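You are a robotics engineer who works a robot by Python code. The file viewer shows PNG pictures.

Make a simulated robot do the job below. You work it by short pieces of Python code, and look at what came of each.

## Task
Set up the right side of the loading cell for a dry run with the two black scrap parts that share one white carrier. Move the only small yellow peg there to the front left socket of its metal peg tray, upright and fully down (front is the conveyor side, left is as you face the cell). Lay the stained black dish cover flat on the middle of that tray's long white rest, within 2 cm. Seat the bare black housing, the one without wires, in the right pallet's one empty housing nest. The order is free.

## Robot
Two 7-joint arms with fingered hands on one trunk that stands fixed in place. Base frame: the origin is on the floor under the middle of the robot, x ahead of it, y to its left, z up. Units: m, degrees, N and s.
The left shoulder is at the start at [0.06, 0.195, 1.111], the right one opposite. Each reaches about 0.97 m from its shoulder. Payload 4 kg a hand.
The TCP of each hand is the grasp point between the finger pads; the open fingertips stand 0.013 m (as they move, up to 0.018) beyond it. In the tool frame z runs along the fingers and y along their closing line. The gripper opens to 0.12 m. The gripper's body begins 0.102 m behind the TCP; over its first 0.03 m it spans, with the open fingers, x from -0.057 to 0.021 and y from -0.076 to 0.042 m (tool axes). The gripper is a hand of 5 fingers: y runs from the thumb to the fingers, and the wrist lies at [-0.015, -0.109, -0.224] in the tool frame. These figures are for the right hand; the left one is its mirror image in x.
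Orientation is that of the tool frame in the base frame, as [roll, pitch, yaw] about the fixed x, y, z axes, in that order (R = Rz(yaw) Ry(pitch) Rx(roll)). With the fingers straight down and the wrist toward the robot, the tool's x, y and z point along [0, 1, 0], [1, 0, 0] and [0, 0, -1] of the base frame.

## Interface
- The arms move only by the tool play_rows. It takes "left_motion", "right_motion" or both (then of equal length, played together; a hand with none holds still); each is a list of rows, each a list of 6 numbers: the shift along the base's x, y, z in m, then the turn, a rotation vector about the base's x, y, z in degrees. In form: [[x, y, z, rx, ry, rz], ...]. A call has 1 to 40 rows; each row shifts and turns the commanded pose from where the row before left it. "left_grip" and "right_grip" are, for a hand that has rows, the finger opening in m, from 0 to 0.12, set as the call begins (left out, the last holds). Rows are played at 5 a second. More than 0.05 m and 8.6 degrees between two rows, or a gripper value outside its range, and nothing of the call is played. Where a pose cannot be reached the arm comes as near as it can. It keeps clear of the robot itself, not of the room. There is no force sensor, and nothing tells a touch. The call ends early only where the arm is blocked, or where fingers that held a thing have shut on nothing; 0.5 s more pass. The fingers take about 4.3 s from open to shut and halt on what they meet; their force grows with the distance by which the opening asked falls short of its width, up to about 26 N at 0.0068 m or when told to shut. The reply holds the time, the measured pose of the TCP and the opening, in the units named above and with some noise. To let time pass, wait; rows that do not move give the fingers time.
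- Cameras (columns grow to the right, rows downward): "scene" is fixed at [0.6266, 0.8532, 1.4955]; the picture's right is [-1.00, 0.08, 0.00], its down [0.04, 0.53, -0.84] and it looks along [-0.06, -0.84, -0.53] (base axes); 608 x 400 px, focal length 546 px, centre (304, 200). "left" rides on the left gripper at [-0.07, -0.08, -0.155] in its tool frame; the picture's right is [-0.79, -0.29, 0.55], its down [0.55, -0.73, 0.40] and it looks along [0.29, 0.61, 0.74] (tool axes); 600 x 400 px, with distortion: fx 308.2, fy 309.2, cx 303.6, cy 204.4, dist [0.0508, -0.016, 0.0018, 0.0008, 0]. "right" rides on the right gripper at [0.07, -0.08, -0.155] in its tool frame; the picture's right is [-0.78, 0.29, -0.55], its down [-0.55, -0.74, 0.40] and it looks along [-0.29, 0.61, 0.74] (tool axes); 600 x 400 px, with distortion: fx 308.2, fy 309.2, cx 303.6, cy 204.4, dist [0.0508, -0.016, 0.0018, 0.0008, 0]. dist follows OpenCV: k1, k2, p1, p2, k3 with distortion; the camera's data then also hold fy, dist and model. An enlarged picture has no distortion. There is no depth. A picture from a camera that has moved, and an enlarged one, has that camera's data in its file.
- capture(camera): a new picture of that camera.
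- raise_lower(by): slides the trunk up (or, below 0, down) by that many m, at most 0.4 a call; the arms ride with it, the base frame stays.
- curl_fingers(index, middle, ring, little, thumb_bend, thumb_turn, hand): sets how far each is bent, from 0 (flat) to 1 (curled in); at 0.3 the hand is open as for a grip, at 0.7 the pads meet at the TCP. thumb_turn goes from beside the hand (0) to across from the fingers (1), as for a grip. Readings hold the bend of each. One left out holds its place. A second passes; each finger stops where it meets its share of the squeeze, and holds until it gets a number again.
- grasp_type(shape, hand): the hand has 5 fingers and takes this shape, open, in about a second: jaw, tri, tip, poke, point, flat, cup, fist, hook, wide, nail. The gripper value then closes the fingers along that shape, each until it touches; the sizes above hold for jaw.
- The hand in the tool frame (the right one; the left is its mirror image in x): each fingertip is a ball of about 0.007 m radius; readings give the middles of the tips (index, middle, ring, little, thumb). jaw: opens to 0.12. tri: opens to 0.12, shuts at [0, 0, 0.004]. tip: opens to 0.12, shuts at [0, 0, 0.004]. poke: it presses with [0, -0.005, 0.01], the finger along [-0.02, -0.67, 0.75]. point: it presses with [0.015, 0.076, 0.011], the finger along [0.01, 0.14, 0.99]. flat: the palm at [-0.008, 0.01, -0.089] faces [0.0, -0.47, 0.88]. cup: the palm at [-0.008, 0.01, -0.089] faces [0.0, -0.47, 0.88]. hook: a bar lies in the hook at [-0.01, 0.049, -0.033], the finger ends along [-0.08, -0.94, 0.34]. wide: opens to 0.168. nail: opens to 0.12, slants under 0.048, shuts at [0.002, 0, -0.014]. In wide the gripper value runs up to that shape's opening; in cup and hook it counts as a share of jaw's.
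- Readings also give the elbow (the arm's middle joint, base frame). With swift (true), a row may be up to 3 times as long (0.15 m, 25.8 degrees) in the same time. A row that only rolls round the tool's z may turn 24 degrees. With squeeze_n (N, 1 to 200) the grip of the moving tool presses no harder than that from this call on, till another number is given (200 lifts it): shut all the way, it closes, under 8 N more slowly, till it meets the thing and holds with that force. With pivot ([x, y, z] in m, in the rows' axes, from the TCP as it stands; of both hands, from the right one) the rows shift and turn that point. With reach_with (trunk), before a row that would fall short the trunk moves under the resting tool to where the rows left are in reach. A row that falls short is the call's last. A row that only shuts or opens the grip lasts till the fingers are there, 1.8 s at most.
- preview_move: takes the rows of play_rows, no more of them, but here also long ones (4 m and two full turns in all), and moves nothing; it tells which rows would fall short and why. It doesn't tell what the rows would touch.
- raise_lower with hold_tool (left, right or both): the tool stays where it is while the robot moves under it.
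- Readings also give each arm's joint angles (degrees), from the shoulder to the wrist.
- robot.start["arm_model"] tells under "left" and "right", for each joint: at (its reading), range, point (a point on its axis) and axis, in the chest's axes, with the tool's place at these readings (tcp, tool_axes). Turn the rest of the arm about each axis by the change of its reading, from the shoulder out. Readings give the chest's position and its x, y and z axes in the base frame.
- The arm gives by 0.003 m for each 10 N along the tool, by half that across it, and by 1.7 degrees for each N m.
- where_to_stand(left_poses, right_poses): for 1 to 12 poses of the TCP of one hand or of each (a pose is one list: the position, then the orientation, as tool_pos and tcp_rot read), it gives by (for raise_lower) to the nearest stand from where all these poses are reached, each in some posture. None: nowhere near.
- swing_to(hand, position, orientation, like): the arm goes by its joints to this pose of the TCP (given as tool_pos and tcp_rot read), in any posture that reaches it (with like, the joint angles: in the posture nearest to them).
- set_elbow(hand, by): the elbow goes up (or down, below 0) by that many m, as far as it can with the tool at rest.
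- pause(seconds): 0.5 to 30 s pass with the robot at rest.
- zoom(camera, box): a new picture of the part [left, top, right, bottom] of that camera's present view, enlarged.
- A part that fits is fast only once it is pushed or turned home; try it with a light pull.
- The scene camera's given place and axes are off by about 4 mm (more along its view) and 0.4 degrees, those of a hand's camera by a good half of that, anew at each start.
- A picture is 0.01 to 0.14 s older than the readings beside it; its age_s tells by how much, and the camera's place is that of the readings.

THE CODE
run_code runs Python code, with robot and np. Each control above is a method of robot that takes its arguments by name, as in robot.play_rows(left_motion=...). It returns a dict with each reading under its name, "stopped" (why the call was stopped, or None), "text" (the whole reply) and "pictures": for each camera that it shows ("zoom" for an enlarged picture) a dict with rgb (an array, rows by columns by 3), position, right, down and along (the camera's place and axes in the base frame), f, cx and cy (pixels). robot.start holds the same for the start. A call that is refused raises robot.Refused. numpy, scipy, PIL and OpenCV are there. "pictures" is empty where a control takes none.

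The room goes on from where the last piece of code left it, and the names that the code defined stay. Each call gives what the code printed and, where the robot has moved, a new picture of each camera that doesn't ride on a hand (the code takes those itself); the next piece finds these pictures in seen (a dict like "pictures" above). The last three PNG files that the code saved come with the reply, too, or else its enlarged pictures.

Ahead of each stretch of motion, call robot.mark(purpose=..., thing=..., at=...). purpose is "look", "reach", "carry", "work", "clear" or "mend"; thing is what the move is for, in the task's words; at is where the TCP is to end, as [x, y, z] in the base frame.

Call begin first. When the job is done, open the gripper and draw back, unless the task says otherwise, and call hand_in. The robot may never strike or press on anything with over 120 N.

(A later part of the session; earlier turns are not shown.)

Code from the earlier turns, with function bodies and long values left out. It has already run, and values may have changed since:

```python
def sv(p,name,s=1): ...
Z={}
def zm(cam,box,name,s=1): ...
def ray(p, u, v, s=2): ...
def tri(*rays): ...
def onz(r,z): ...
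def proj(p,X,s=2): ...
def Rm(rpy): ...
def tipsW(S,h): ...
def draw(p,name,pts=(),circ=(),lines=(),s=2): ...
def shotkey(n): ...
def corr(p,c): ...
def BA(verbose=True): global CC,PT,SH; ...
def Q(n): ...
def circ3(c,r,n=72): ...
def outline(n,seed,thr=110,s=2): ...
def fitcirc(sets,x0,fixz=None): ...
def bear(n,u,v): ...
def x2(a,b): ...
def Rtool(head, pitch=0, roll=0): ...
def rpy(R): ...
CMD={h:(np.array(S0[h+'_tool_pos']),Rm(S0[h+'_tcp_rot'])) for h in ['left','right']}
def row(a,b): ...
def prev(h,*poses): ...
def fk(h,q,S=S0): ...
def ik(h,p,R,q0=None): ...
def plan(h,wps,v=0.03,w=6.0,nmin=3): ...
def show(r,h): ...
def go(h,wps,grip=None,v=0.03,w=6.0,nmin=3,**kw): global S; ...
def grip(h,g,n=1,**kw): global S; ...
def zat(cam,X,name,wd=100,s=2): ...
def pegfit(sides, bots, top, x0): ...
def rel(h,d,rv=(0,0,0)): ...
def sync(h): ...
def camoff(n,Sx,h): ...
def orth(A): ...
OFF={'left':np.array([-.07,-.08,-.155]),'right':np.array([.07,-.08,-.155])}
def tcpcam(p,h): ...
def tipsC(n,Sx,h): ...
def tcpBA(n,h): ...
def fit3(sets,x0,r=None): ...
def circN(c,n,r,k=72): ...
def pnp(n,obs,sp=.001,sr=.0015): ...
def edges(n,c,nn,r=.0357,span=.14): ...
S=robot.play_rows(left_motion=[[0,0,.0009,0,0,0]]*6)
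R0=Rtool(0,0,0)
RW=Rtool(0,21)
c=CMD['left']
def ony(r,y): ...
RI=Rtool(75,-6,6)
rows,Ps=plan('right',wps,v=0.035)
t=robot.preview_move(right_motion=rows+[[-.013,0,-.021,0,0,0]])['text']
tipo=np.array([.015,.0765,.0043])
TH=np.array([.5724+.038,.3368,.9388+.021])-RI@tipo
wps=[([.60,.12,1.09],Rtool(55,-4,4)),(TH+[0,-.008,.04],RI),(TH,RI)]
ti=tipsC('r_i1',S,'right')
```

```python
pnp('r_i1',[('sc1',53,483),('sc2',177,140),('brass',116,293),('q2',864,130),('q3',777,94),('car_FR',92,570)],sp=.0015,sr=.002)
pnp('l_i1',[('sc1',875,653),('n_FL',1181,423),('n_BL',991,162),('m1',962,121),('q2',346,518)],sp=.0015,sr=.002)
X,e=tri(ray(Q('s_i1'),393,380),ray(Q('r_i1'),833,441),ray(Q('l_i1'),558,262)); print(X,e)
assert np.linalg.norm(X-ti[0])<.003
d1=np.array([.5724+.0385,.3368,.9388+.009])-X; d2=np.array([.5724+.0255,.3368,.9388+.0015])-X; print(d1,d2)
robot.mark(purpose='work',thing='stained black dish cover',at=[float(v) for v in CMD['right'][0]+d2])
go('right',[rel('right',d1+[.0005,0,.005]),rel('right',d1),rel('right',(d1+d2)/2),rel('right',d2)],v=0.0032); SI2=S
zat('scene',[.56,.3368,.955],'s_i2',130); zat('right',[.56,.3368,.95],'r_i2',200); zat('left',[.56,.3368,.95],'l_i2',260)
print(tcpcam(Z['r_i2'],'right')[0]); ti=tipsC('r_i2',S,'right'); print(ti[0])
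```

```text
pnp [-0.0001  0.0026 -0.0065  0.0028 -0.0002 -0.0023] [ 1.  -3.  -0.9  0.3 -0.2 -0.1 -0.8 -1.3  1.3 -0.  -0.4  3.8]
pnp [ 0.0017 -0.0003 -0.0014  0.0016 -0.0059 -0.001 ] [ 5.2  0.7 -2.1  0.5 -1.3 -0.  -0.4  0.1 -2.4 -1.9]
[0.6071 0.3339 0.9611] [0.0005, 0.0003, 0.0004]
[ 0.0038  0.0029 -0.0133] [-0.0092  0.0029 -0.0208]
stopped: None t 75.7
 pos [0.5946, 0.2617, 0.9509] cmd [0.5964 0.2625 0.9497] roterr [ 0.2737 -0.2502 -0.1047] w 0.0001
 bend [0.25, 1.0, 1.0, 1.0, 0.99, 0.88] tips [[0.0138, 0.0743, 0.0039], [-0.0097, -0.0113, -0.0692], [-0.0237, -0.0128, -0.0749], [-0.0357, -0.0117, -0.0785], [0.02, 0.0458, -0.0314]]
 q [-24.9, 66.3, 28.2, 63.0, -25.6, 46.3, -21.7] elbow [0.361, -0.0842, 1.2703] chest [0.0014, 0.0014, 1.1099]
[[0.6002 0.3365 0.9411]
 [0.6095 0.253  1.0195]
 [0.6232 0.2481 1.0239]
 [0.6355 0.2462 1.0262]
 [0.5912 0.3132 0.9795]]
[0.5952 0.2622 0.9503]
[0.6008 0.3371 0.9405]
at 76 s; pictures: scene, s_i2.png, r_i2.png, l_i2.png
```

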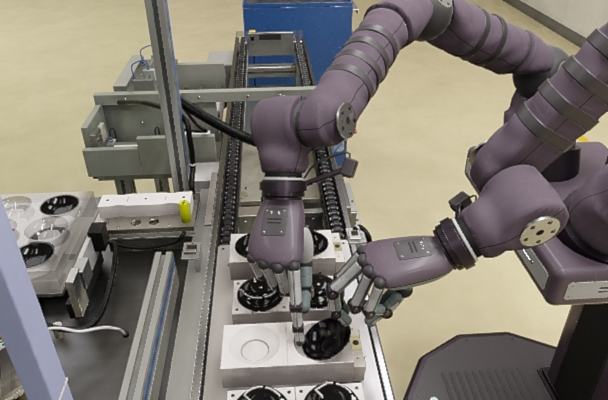

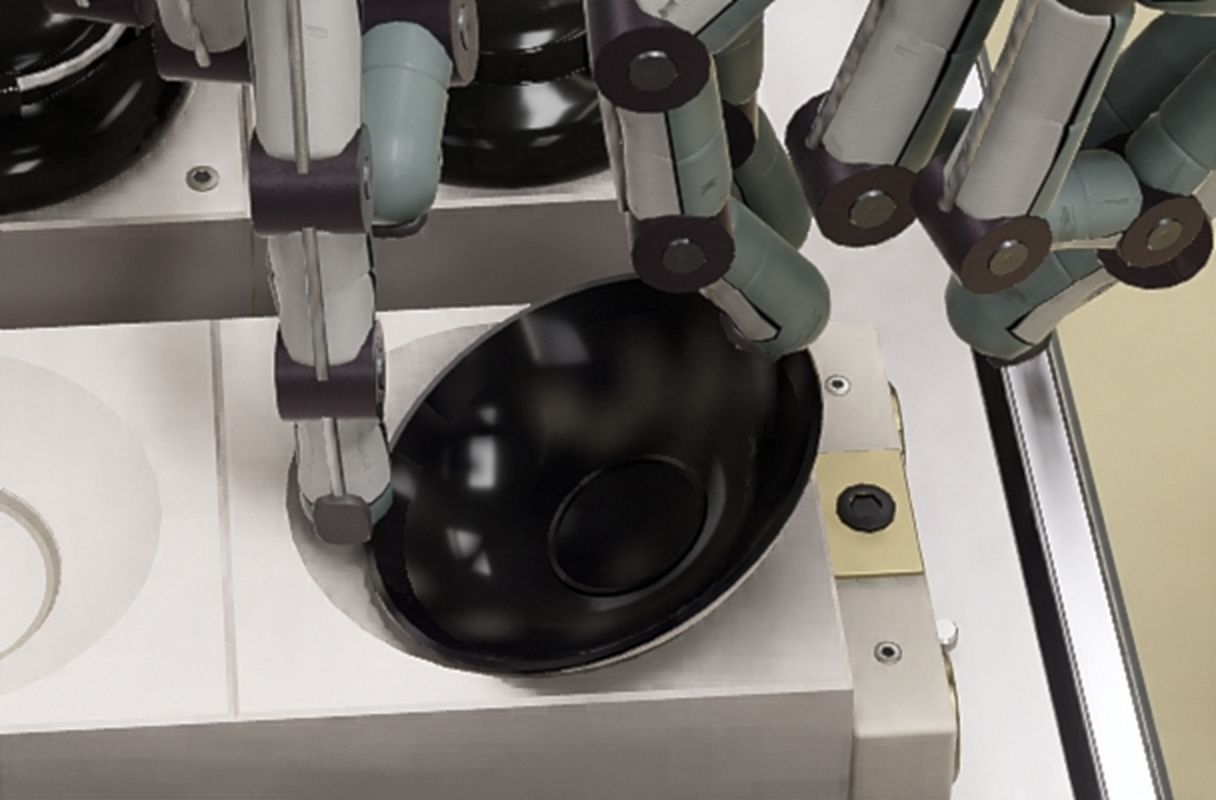

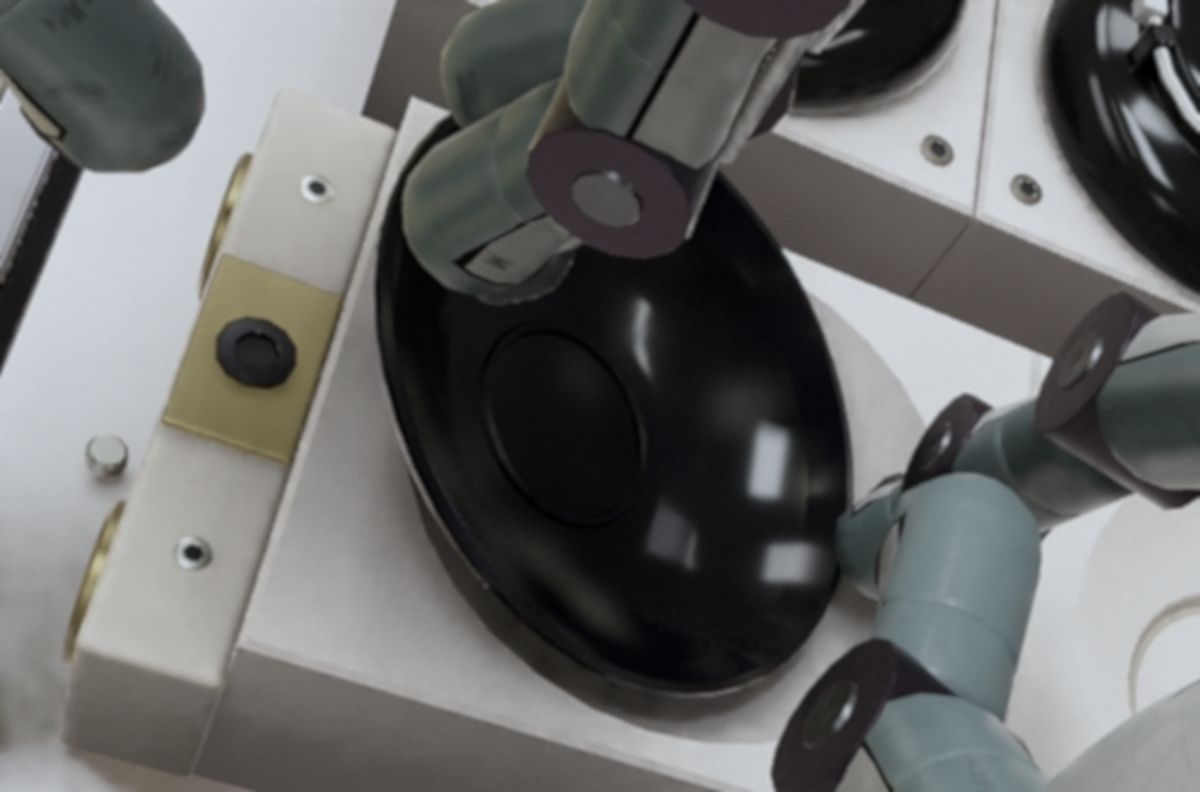

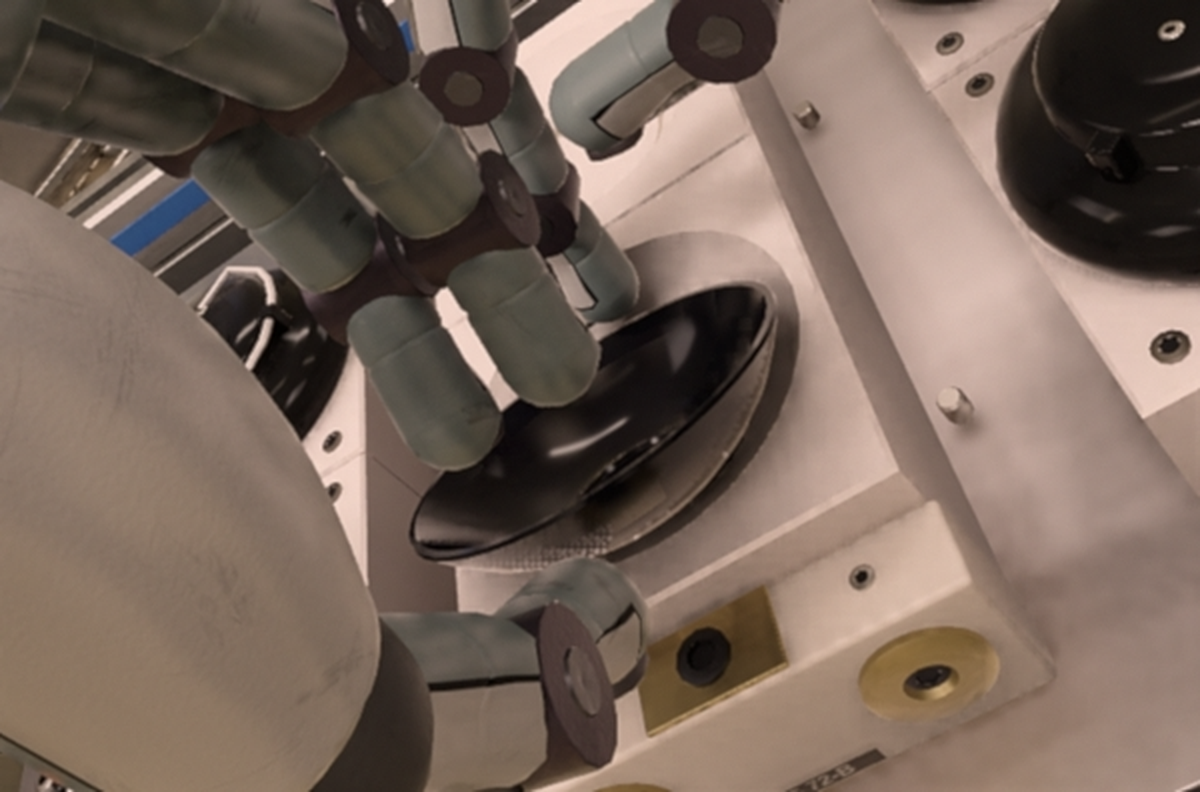

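```python
pnp('r_i2',[('sc1',193,552),('sc2',317,188),('brass',256,350),('q2',1026,189),('q3',937,150)],sp=.002,sr=.003)
pnp('l_i2',[('sc1',862,576),('n_FL',1170,346),('n_BL',980,84),('m1',949,43),('q2',332,441),('brass',704,654)],sp=.002,sr=.003)
sets=[('s_i2',[(823,410),(620,277),(520,313),(440,378),(370,560),(400,627),(470,667),(560,668),(660,632),(740,570),(800,490)]),
('r_i2',[(376,280),(390,390),(440,520),(520,622),(600,677),(690,695),(780,665),(850,470),(830,360),(780,250),(410,160)]),
('l_i2',[(411,530),(440,560),(500,545),(600,497),(700,423),(760,347),(775,305),(740,282),(670,301),(440,477)])]
c0=np.array([.562,.3368,.948])
dc,dn,rr,e=fit3(sets,[*c0,.4,0,.0357]); print(dc,dn,rr,e,np.degrees(np.arccos(dn[2])))
b,e=tri(ray(Q('s_i2'),629,526),ray(Q('r_i2'),564,425)); print('bot',b,e,(dc-b)/np.linalg.norm(dc-b))
for k,a,b_,c_ in [('mid',(783,303),(452,421),(495,72)),('idx',(763,212),(550,358),(465,212)),('thumb',(1002,303),(585,622),None)]:
    X,e=tri(ray(Q('s_i2'),*a),ray(Q('l_i2'),*b_)); print(k,X,e)
print('tcp',tcpBA('l_i2','left'),CMD['left'][0])
u=np.array([-1.,0,0]); u-=dn*(u@dn); u/=np.linalg.norm(u); print('near rim',dc+u*.0356)
prof=[(.0356,0),(.032,.005),(.028,.0092),(.022,.013),(.015,.0155)]
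draw(Q('l_i2'),'l_i2.png',lines=[circN(dc-dn*h,dn,r) for r,h in prof])
```

```text
pnp [-0.0016  0.0015 -0.0055  0.0016  0.0021 -0.004 ] [ 0.8 -1.  -2.   1.1 -0.2  0.6  0.2 -1.   1.3  0.3]
pnp [ 0.0028  0.0005 -0.0013  0.0042 -0.0105 -0.0029] [ 4.1  0.9 -2.9 -0.1 -1.6 -0.2  1.  -0.  -2.4 -2.   1.1  0.7]
[0.5633 0.3403 0.9473] [ 0.4046 -0.0295  0.914 ] 0.03588458114718334 [-0.42 -0.31  0.12 -0.25 -0.07  0.42  0.56  0.2  -0.28 -0.94 -0.76  0.64  0.16  0.33  0.36  0.29 -0.15 -0.08 -0.31 -0.13  0.32  0.76  0.18  0.42
 -0.49 -0.    0.16 -1.71 -1.26 -0.02  0.8  -0.82] 23.930352996294147
bot [0.5576 0.341  0.9345] [0.0004, 0.0004] [ 0.4097 -0.0474  0.911 ]
mid [0.5375 0.3444 0.9814] [0.0002, 0.0002]
idx [0.5379 0.3271 0.9818] [0.0006, 0.0006]
thumb [0.5046 0.335  0.9702] [0.0003, 0.0003]
tcp [0.5203 0.3355 0.9796] [0.5205 0.3362 0.979 ]
near rim [0.5308 0.3398 0.9617]
at 76 s; pictures: l_i2.png
```

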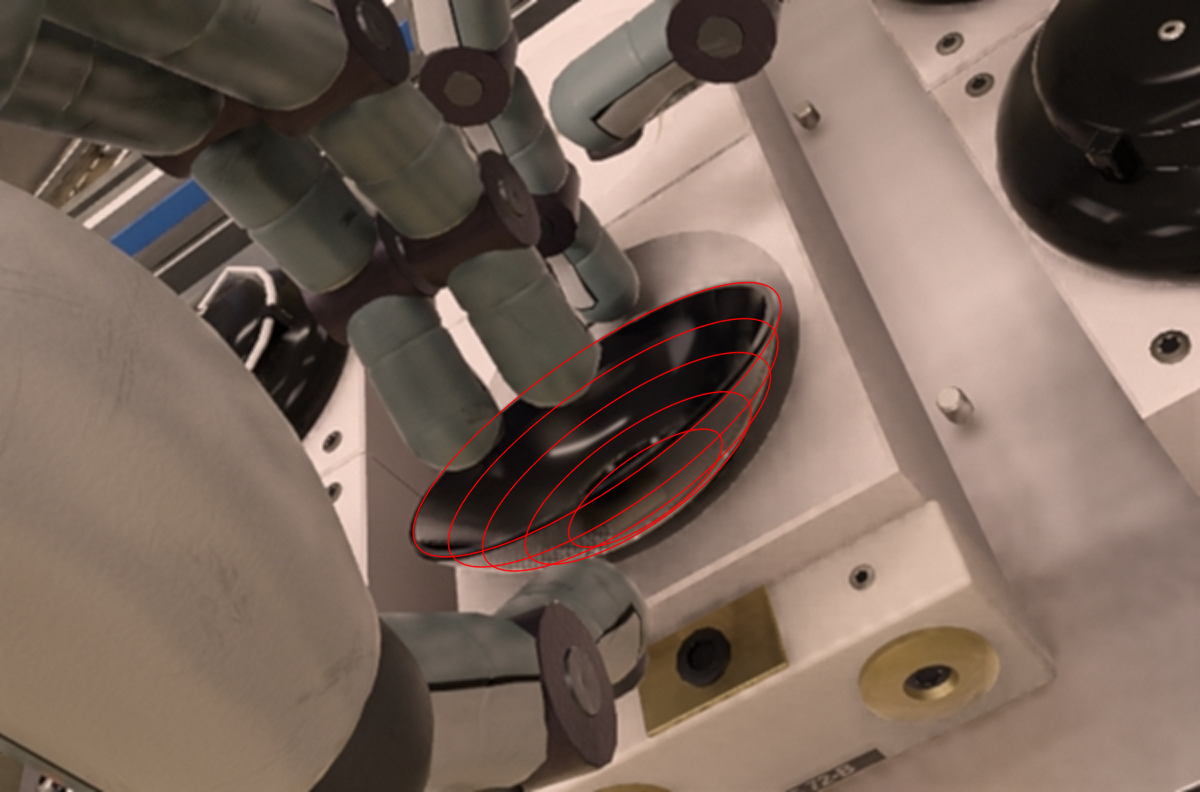

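```python
robot.mark(purpose='reach',thing='stained black dish cover',at=[.5318,.3401,.9584])
go('left',[rel('left',[.007,.004,-.010]),rel('left',[.0115,.0046,-.0215])],v=0.006); SG2=S
zat('scene',[.55,.3368,.955],'s_g2',130); zat('right',[.545,.3368,.955],'r_g2',200); zat('left',[.545,.3368,.95],'l_g2',280)
print(tcpcam(Z['l_g2'],'left')[0]); te=tipsC('l_g2',S,'left'); print(te)
```

```text
stopped: None t 77.2
 pos [0.5326, 0.3414, 0.9583] cmd [0.532  0.3408 0.9575] roterr [-0.1003  0.0997  0.2999] w 0.021
 bend [0.63, 0.63, 0.95, 0.96, 0.63, 1.0] tips [[-0.0085, 0.0167, 0.0046], [0.0082, 0.0171, 0.0049], [0.0242, -0.01, -0.0652], [0.0371, -0.0107, -0.0733], [-0.0007, -0.0178, 0.0044]]
 q [-22.5, 11.7, -39.9, 140.6, -14.7, -31.4, -6.3] elbow [0.1628, 0.2955, 1.4334] chest [0.0016, 0.0013, 1.1099]
[[0.5499 0.333  0.96  ]
 [0.5503 0.3497 0.9598]
 [0.4999 0.3655 1.0156]
 [0.4963 0.3784 1.0229]
 [0.5175 0.3406 0.9478]]
[0.5323 0.3409 0.959 ]
[[0.5496 0.3325 0.9607]
 [0.55   0.3492 0.9605]
 [0.4995 0.365  1.0162]
 [0.4958 0.3779 1.0235]
 [0.5173 0.3401 0.9485]]
at 77 s; pictures: scene, s_g2.png, r_g2.png, l_g2.png
```

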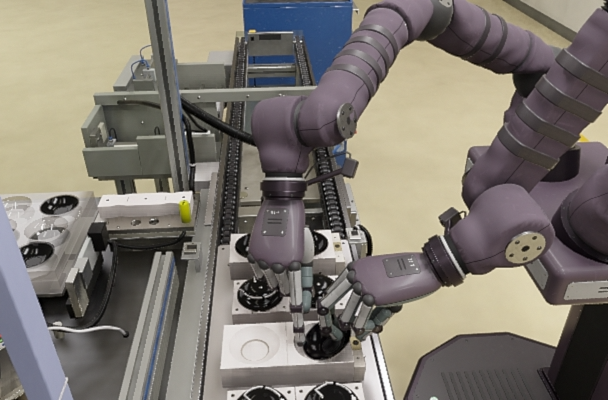

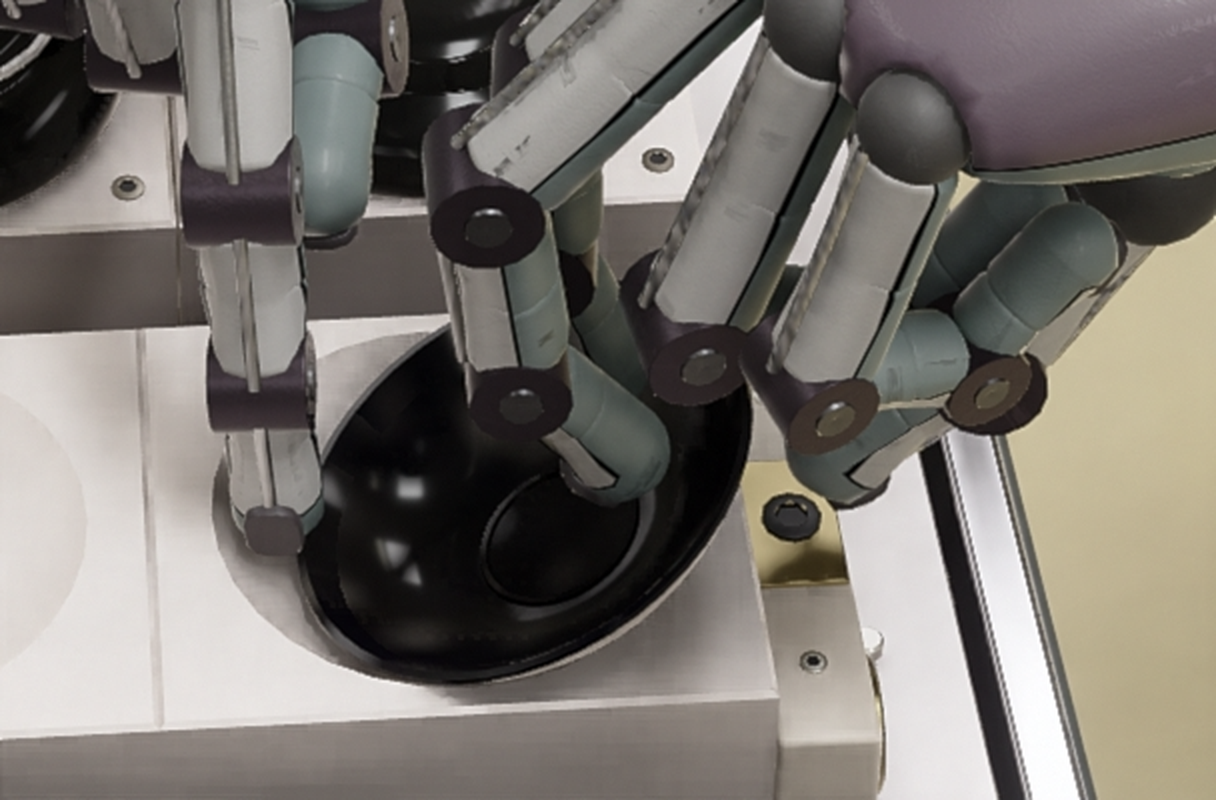

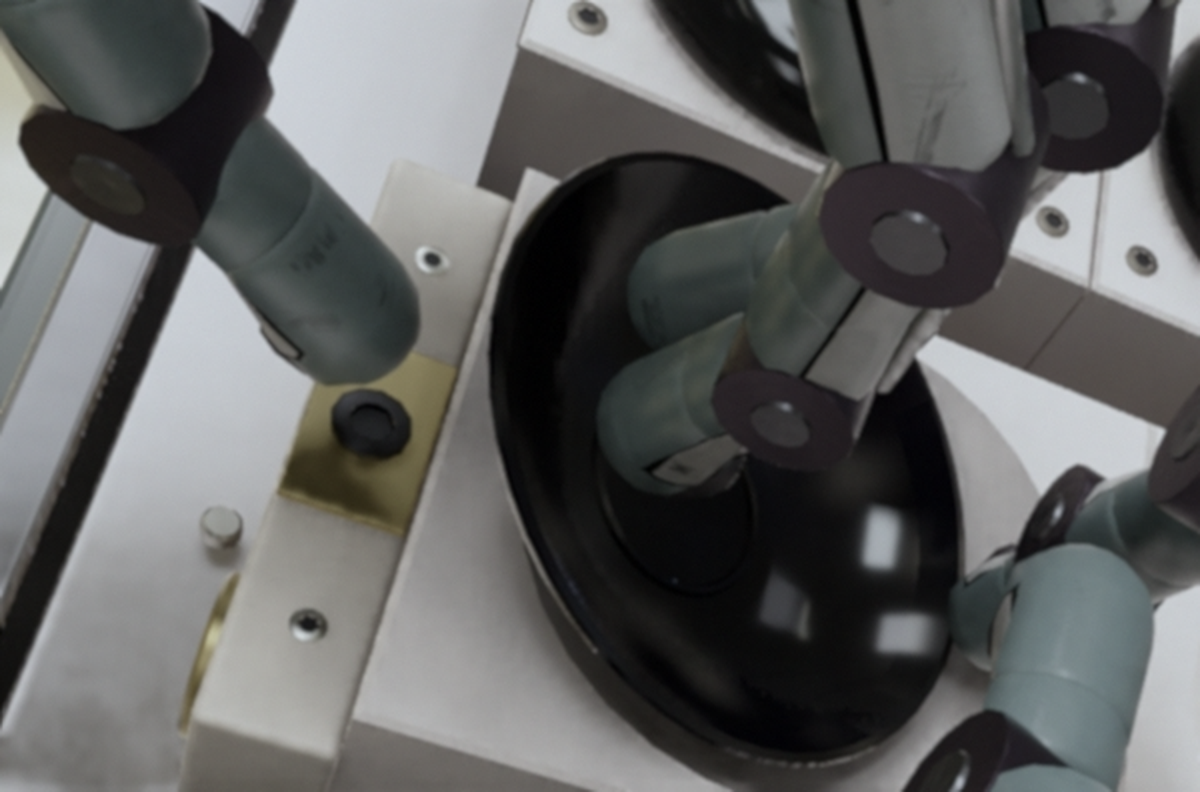

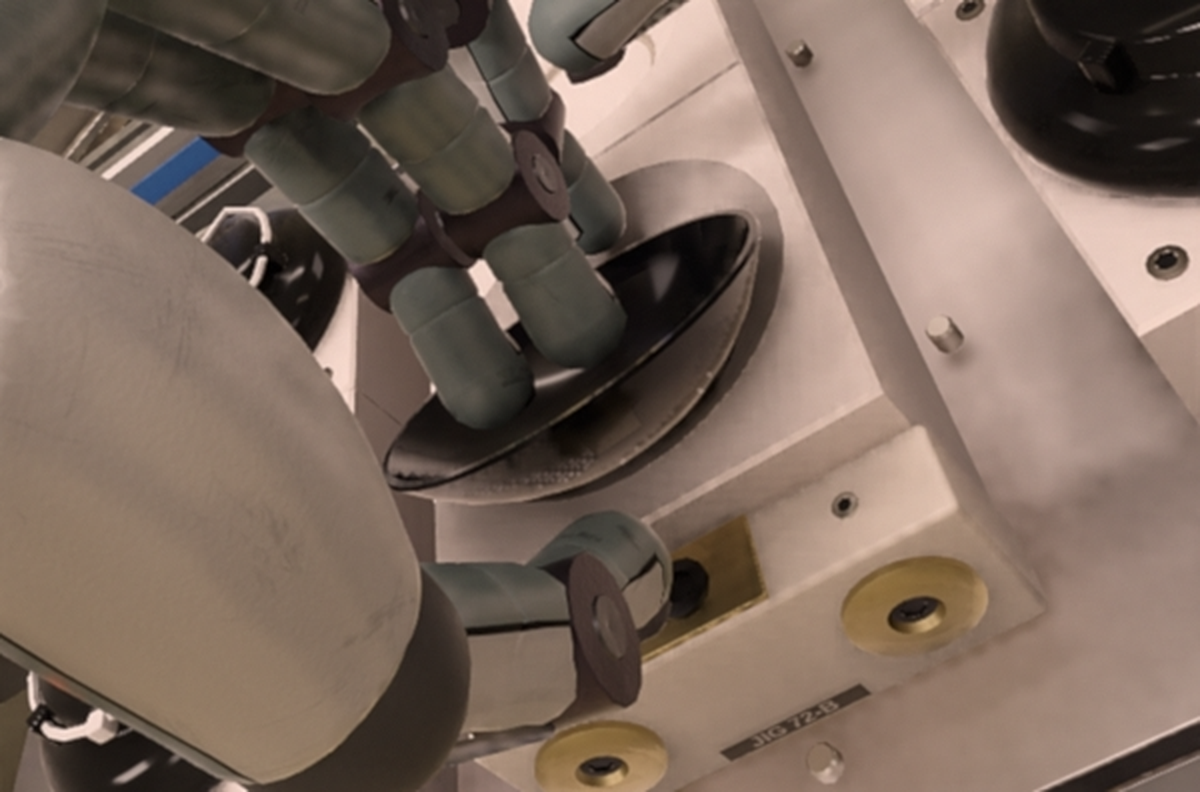

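```python
robot.mark(purpose='reach',thing='stained black dish cover',at=[.5318,.3401,.9584])
grip('left',0.0,squeeze_n=15); SG3=S
zat('scene',[.55,.3368,.955],'s_g3',130); zat('right',[.545,.3368,.955],'r_g3',200); zat('left',[.545,.3368,.95],'l_g3',280)
print(tcpcam(Z['l_g3'],'left')[0]); te=tipsC('l_g3',S,'left'); print(te)
```

```text
stopped: None t 79.1
 pos [0.5329, 0.3413, 0.9584] cmd [0.532  0.3408 0.9575] roterr [-0.1    -0.0003  0.3   ] w 0.0014
 bend [0.7, 0.69, 0.99, 1.0, 0.69, 1.0] tips [[-0.0086, 0.006, 0.0058], [0.0094, 0.0083, 0.0031], [0.0242, -0.0077, -0.074], [0.0381, -0.0076, -0.0799], [0.0003, -0.0063, 0.0033]]
 q [-22.5, 11.8, -39.9, 140.6, -14.8, -31.5, -6.3] elbow [0.1628, 0.2955, 1.4334] chest [0.0016, 0.0013, 1.11]
[[0.5406 0.3327 0.9552]
 [0.5417 0.3507 0.9585]
 [0.4991 0.3654 1.0247]
 [0.497  0.3793 1.0302]
 [0.5282 0.3416 0.9531]]
[0.5325 0.3409 0.9591]
[[0.5403 0.3323 0.9559]
 [0.5413 0.3504 0.9592]
 [0.4986 0.365  1.0253]
 [0.4964 0.3789 1.0308]
 [0.5278 0.3412 0.9537]]
at 79 s; pictures: scene, s_g3.png, r_g3.png, l_g3.png
```

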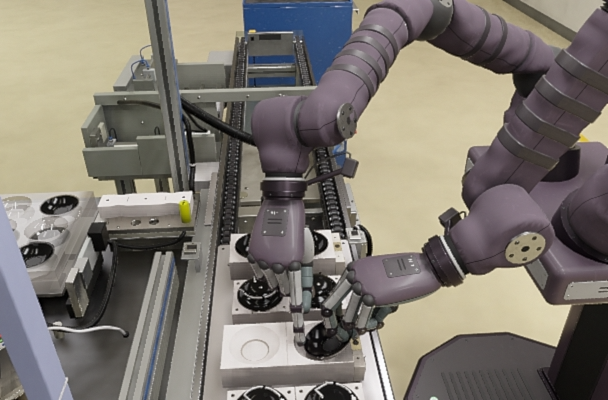

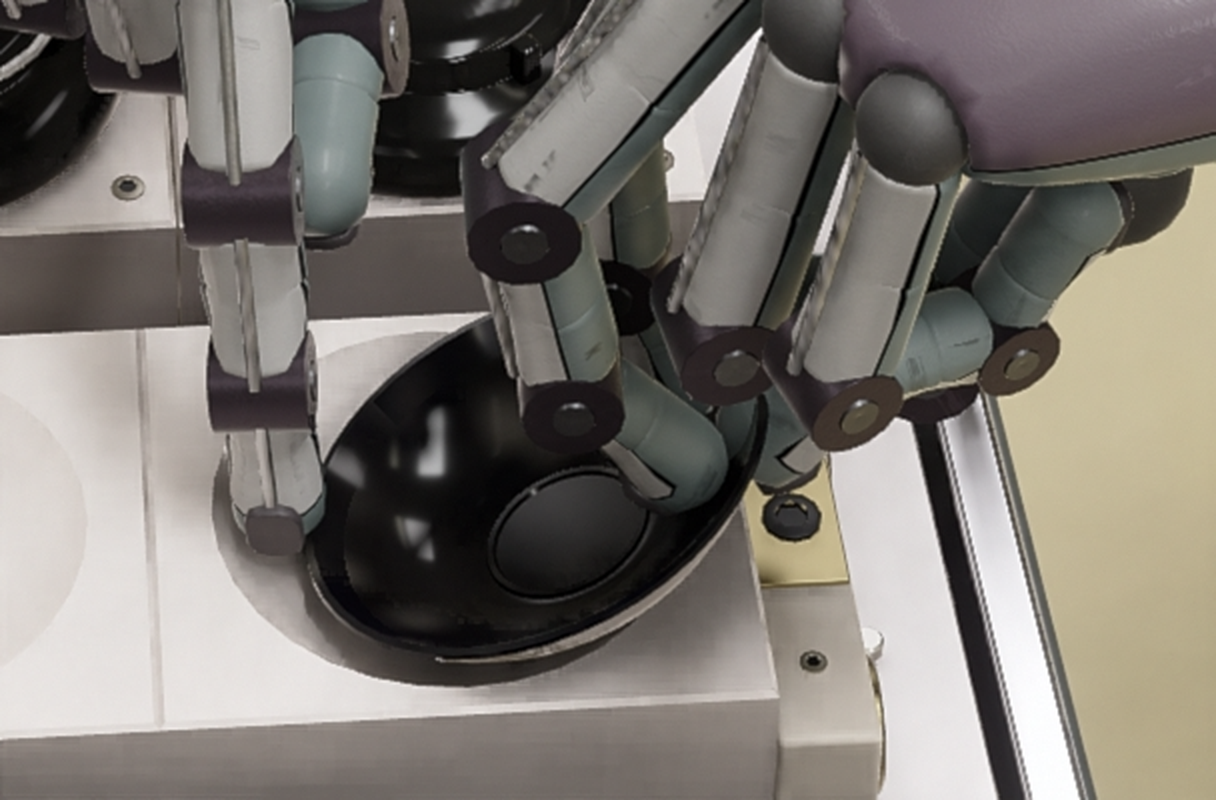

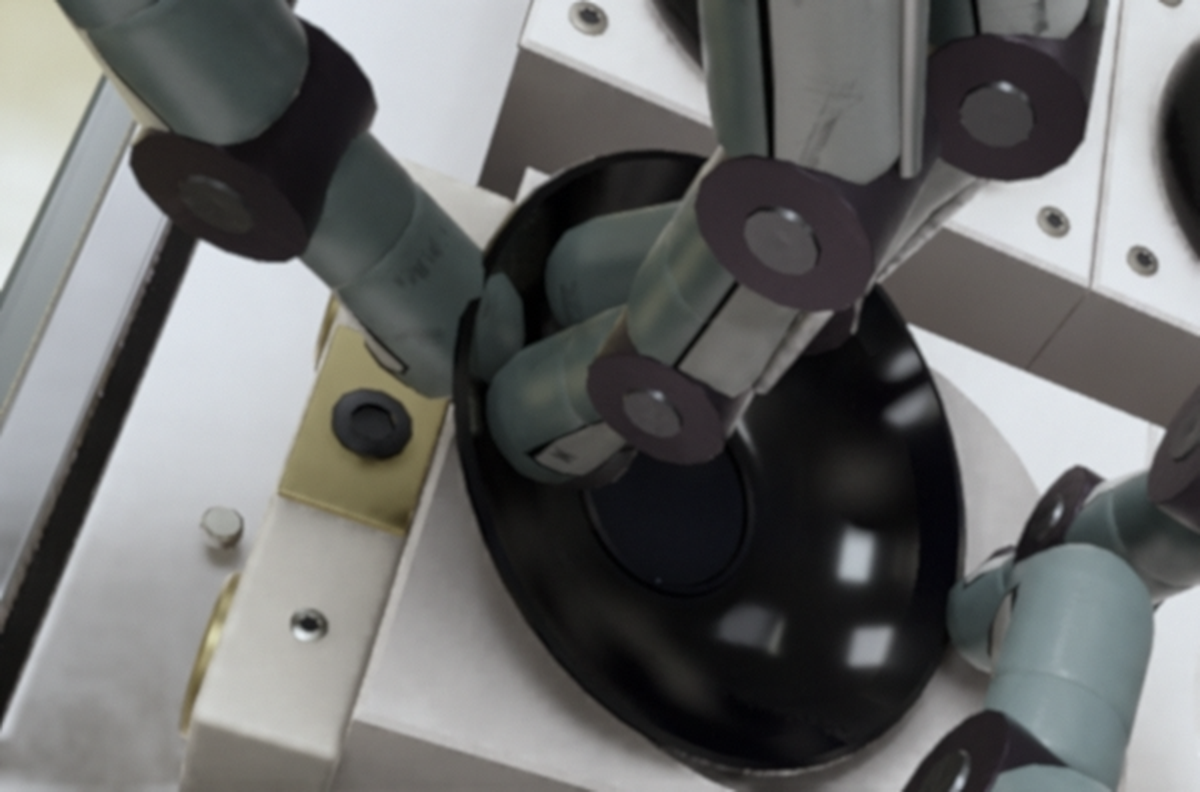

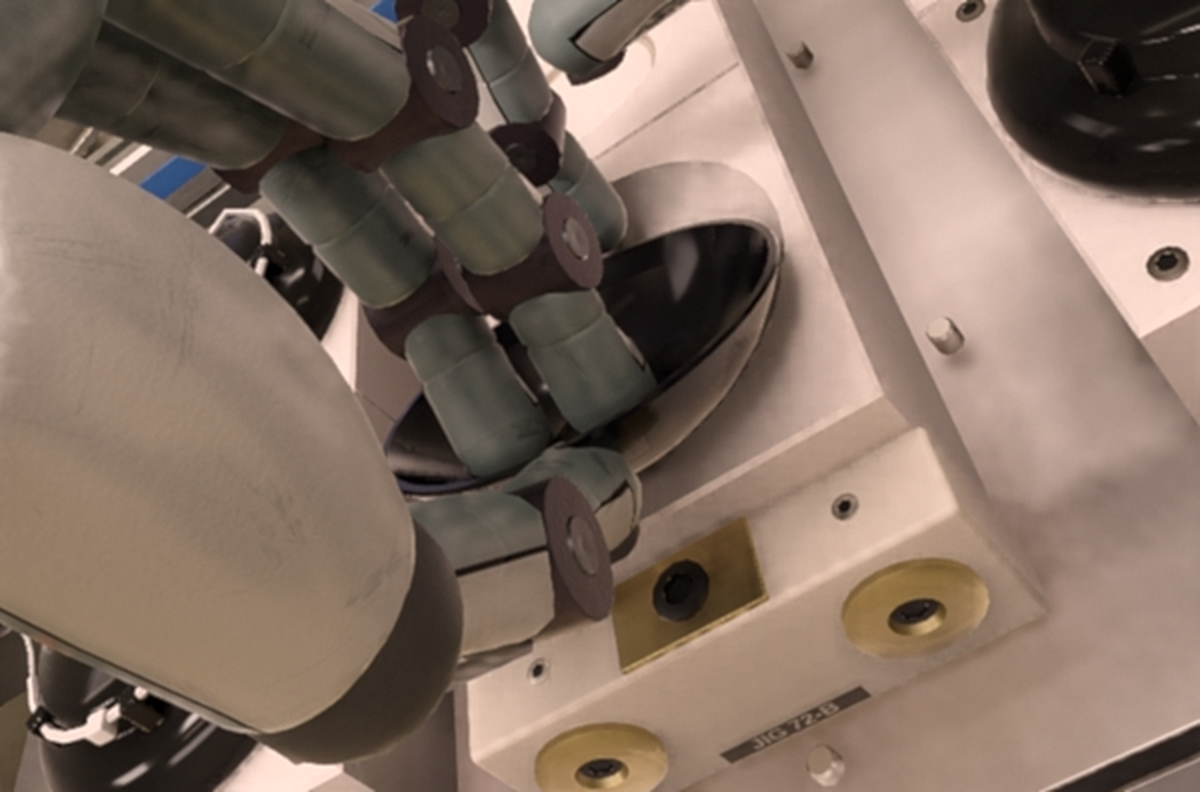

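```python
robot.mark(purpose='clear',thing='stained black dish cover',at=[.615,.22,1.02])
go('right',[rel('right',[.006,0,.012]),rel('right',[.018,-.04,.07])],v=0.018)
robot.mark(purpose='carry',thing='stained black dish cover',at=[.835,-.024,.967])
go('left',[rel('left',[0,0,.03])],v=0.007); SG4=S
zat('scene',[.555,.3368,.98],'s_g4',130); zat('right',[.555,.3368,.98],'r_g4',200); zat('left',[.545,.3368,.98],'l_g4',280)
print(tcpcam(Z['l_g4'],'left')[0]); te=tipsC('l_g4',S,'left'); print(te)
```

```text
stopped: None t 81.1
 pos [0.6095, 0.223, 1.0201] cmd [0.6144 0.2225 1.0197] roterr [ 0.2739 -0.25   -0.0047] w 0.0001
 bend [0.25, 1.0, 1.0, 1.0, 0.99, 0.88] tips [[0.0149, 0.0736, 0.0034], [-0.0097, -0.0113, -0.0692], [-0.0237, -0.0128, -0.0749], [-0.0357, -0.0117, -0.0785], [0.02, 0.0458, -0.0314]]
 q [-22.5, 60.6, 30.7, 60.7, -23.8, 54.6, -24.4] elbow [0.3498, -0.111, 1.2962] chest [0.0016, 0.0012, 1.1099]
[[0.6138 0.2975 1.011 ]
 [0.6244 0.2143 1.0887]
 [0.6382 0.2095 1.0931]
 [0.6504 0.2076 1.0954]
 [0.606  0.2745 1.0487]]
stopped: None t 82.6
 pos [0.5321, 0.3421, 0.9886] cmd [0.532  0.3408 0.9875] roterr [-0.1    -0.0003  0.3   ] w 0.001
 bend [0.7, 0.7, 1.0, 1.0, 0.69, 1.0] tips [[-0.0086, 0.006, 0.0058], [0.0087, 0.0067, 0.0041], [0.0249, -0.006, -0.0795], [0.0391, -0.0067, -0.0842], [-0.0015, -0.0066, 0.0026]]
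 q [-27.5, 4.9, -41.9, 139.0, -8.5, -23.3, -13.6] elbow [0.1224, 0.3122, 1.4407] chest [0.0014, 0.0013, 1.1099]
[[0.5398 0.3335 0.9854]
 [0.5398 0.3508 0.9872]
 [0.4979 0.3669 1.0606]
 [0.4955 0.3811 1.0647]
 [0.5269 0.3406 0.9838]]
[0.5337 0.3412 0.9891]
[[0.5414 0.3326 0.9859]
 [0.5414 0.3499 0.9876]
 [0.4994 0.3663 1.061 ]
 [0.4971 0.3805 1.0651]
 [0.5285 0.3397 0.9843]]
at 83 s; pictures: scene, s_g4.png, r_g4.png, l_g4.png
```

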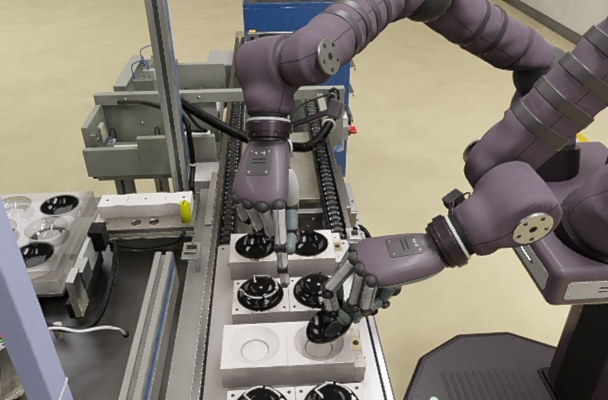

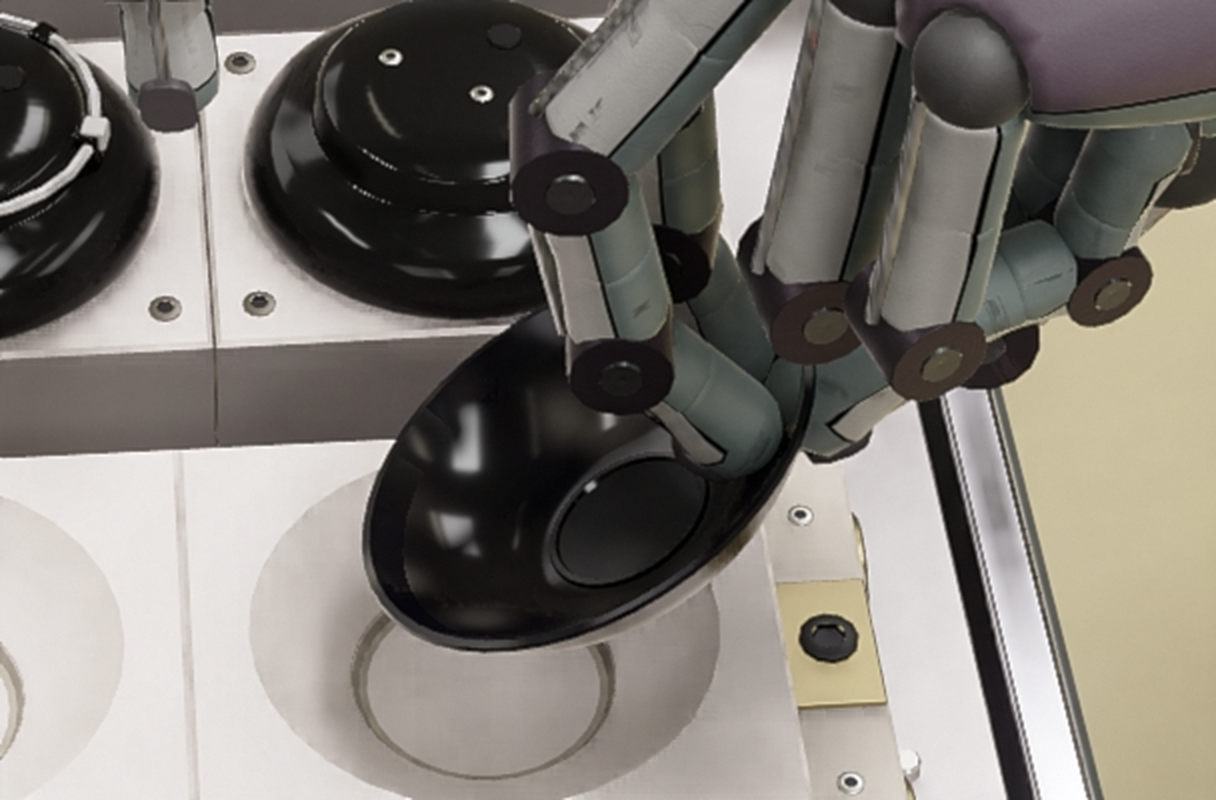

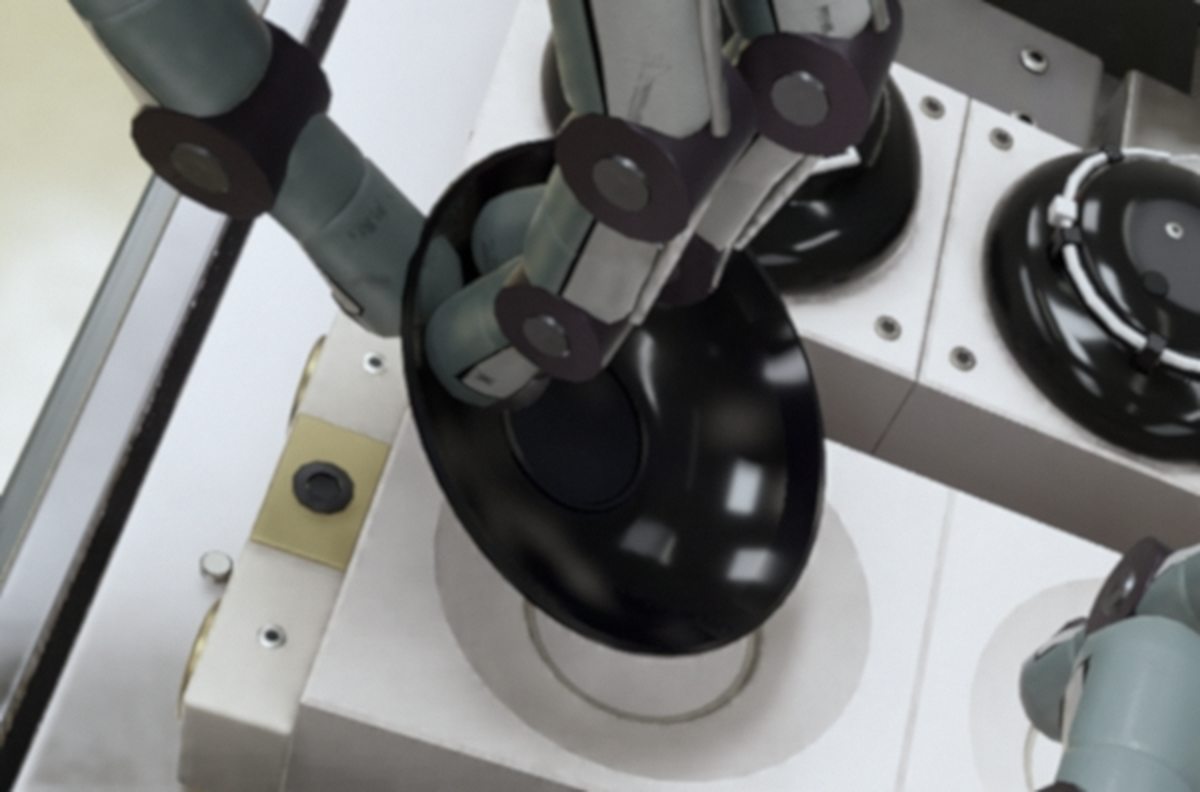

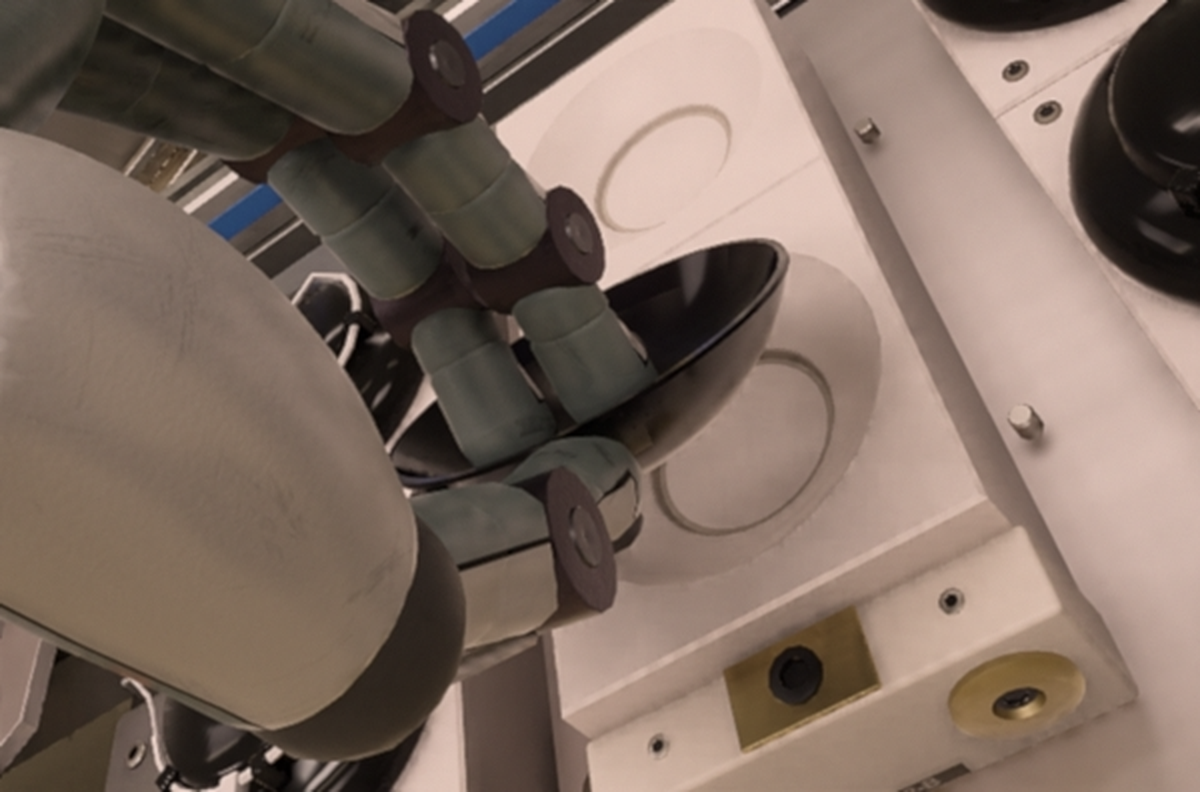

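```python
pnp('r_g4',[('sc1',272,636),('sc2',374,362),('brass',324,485),('q2',963,357),('q3',888,326)],sp=.002,sr=.003)
pnp('l_g4',[('sc1',952,600),('sc2',658,745),('n_BL',1047,111),('m1',1016,70),('brass',796,674)],sp=.002,sr=.003)
sets=[('s_g4',[(362,540),(385,456),(450,372),(520,321),(390,612),(480,648),(570,639),(660,598),(730,541),(790,460)]),
('r_g4',[(402,320),(430,215),(490,156),(420,430),(480,549),(560,620),(660,656),(750,630),(810,545),(826,450),(795,325)]),
('l_g4',[(750,239),(789,262),(760,307),(700,357),(680,256),(391,460),(420,416),(420,488)])]
c0=np.array([.562,.34,.975])
dc,dn,rr,e=fit3(sets,[*c0,.5,0,.0357]); print(dc,dn,rr,e,np.degrees(np.arccos(dn[2])))
b,e=tri(ray(Q('s_g4'),631,523),ray(Q('r_g4'),576,438)); print('bot',b,e,(dc-b)/np.linalg.norm(dc-b))
T=tcpBA('l_g4','left'); Rl=tcpcam(Z['l_g4'],'left')[1]; print(T)
dcT=Rl.T@(dc-T); dnT=Rl.T@dn; print('in tool',dcT,dnT)
for i in (0,1,4):
    v=np.array(SG4['left_fingertips'][i])-dcT; h=v@dnT; print(i,'r',np.linalg.norm(v-h*dnT),'h',h)
print('thumb IP',tri(ray(Q('r_g4'),199,167),ray(Q('l_g4'),585,535)),Rl.T@(tri(ray(Q('r_g4'),199,167),ray(Q('l_g4'),585,535))[0]-T))
for hd,pit in [(-5,35),(-5,40),(-5,48),(-50,40),(-50,48),(-60,42)]:
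    R=Rtool(hd,pit); n=R@dnT; c=np.array([.8674,-.0268,.949+.0165+.015*np.hypot(n[0],n[1])]); p=c-R@dcT
    q,e=ik('left',p,R,SG4['left_joint angles']); J=fk('left',q)[2]
    print(hd,pit,'tcp',p,'n',n,'q',np.round(q),'elbow',J[3],'wrist',J[5],'thumb',p+R@[0,-.0066,.003],'IP',p+R@[0,-.026,-.017],'cam',p+R@OFF['left'])
```

```text
pnp [-0.0007  0.002  -0.0056  0.001   0.0018 -0.0025] [ 0.5 -1.1 -0.8  0.9 -1.1  1.   0.2 -1.1  1.3  0.2]
pnp [ 0.0022  0.0012 -0.001  -0.003  -0.0062 -0.0072] [ 2.5  0.8 -0.3  0.3 -1.7  0.2 -0.8 -0.3 -0.1 -0.9]
[0.559  0.3402 0.9755] [ 0.4564 -0.1005  0.8841] 0.03584823844550796 [ 0.68  0.79  0.56 -0.23  0.25 -0.22  0.07 -0.18 -0.77 -1.15  0.44  0.48  0.58  0.07  0.29 -0.19 -0.12 -0.37 -0.28  0.97  1.35 -0.48 -0.26  0.09
 -0.27 -0.07 -0.64 -0.37  0.37] 27.85962457738178
bot [0.5531 0.3412 0.9617] [0.0001, 0.0001] [ 0.3936 -0.0641  0.9171]
[0.5318 0.3407 0.9876]
in tool [-0.0006  0.0211  0.0211] [-0.1064  0.7432 -0.6606]
0 r 0.022946104823552863 h -0.0002069264392815585
1 r 0.02412515623240572 h -0.00040493714019803923
4 r 0.0322807566833638 h -0.008212748108810262
thumb IP (array([0.5028, 0.3305, 1.0004]), [0.0001, 0.0001]) [-0.0102 -0.0225 -0.0223]
-5 35 tcp [ 0.8382 -0.0237  0.9745] n [ 0.2197 -0.1261  0.9674] q [-47.  71. -44.  73.  38. -16.  -8.] elbow [0.313  0.0057 1.2733] wrist [0.623  0.0102 1.0955] thumb [ 0.8345 -0.0234  0.9683] IP [ 0.8073 -0.021   0.9735] cam [ 0.6782 -0.08    1.0556]
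-5 40 tcp [ 0.8378 -0.0236  0.9708] n [ 0.1349 -0.1186  0.9837] q [-39.  65. -28.  76.  37. -28. -22.] elbow [0.3309 0.0491 1.2887] wrist [0.613  0.0111 1.0724] thumb [ 0.8347 -0.0234  0.9643] IP [ 0.8071 -0.021   0.9672] cam [ 0.6714 -0.0794  1.0382]
-5 48 tcp [ 0.8378 -0.0236  0.9656] n [-0.0029 -0.1066  0.9943] q [-34.  66. -20.  79.  29. -43. -20.] elbow [0.3453 0.0668 1.2796] wrist [0.601  0.0121 1.0346] thumb [ 0.8356 -0.0235  0.9587] IP [ 0.8078 -0.021   0.9576] cam [ 0.6636 -0.0787  1.0099]
-50 40 tcp [ 0.8487 -0.0037  0.9708] n [ 0.0115 -0.1793  0.9837] q [-16.  66. -26.  71. -65. -52.  45.] elbow [0.3887 0.1638 1.2425] wrist [0.7142 0.1799 1.0724] thumb [ 0.8467 -0.0013  0.9643] IP [0.8289 0.02   0.9672] cam [0.6917 0.0746 1.0382]
-50 48 tcp [ 0.8487 -0.0036  0.9656] n [-0.0774 -0.0733  0.9943] q [-13.  68. -22.  72. -58. -58.  36.] elbow [0.3948 0.1737 1.2283] wrist [0.7065 0.189  1.0346] thumb [ 0.8473 -0.0019  0.9587] IP [0.8294 0.0194 0.9576] cam [0.6866 0.0806 1.0099]
-60 42 tcp [ 0.853  -0.0007  0.9694] n [-0.037  -0.1487  0.9882] q [-12.  76. -35.  55. -69. -66.  56.] elbow [0.4062 0.1649 1.1852] wrist [0.7507 0.2063 1.063 ] thumb [0.8515 0.0018 0.9628] IP [0.8376 0.0259 0.9646] cam [0.7108 0.1056 1.0311]
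at 83 s; pictures: none, as the robot has not moved
```

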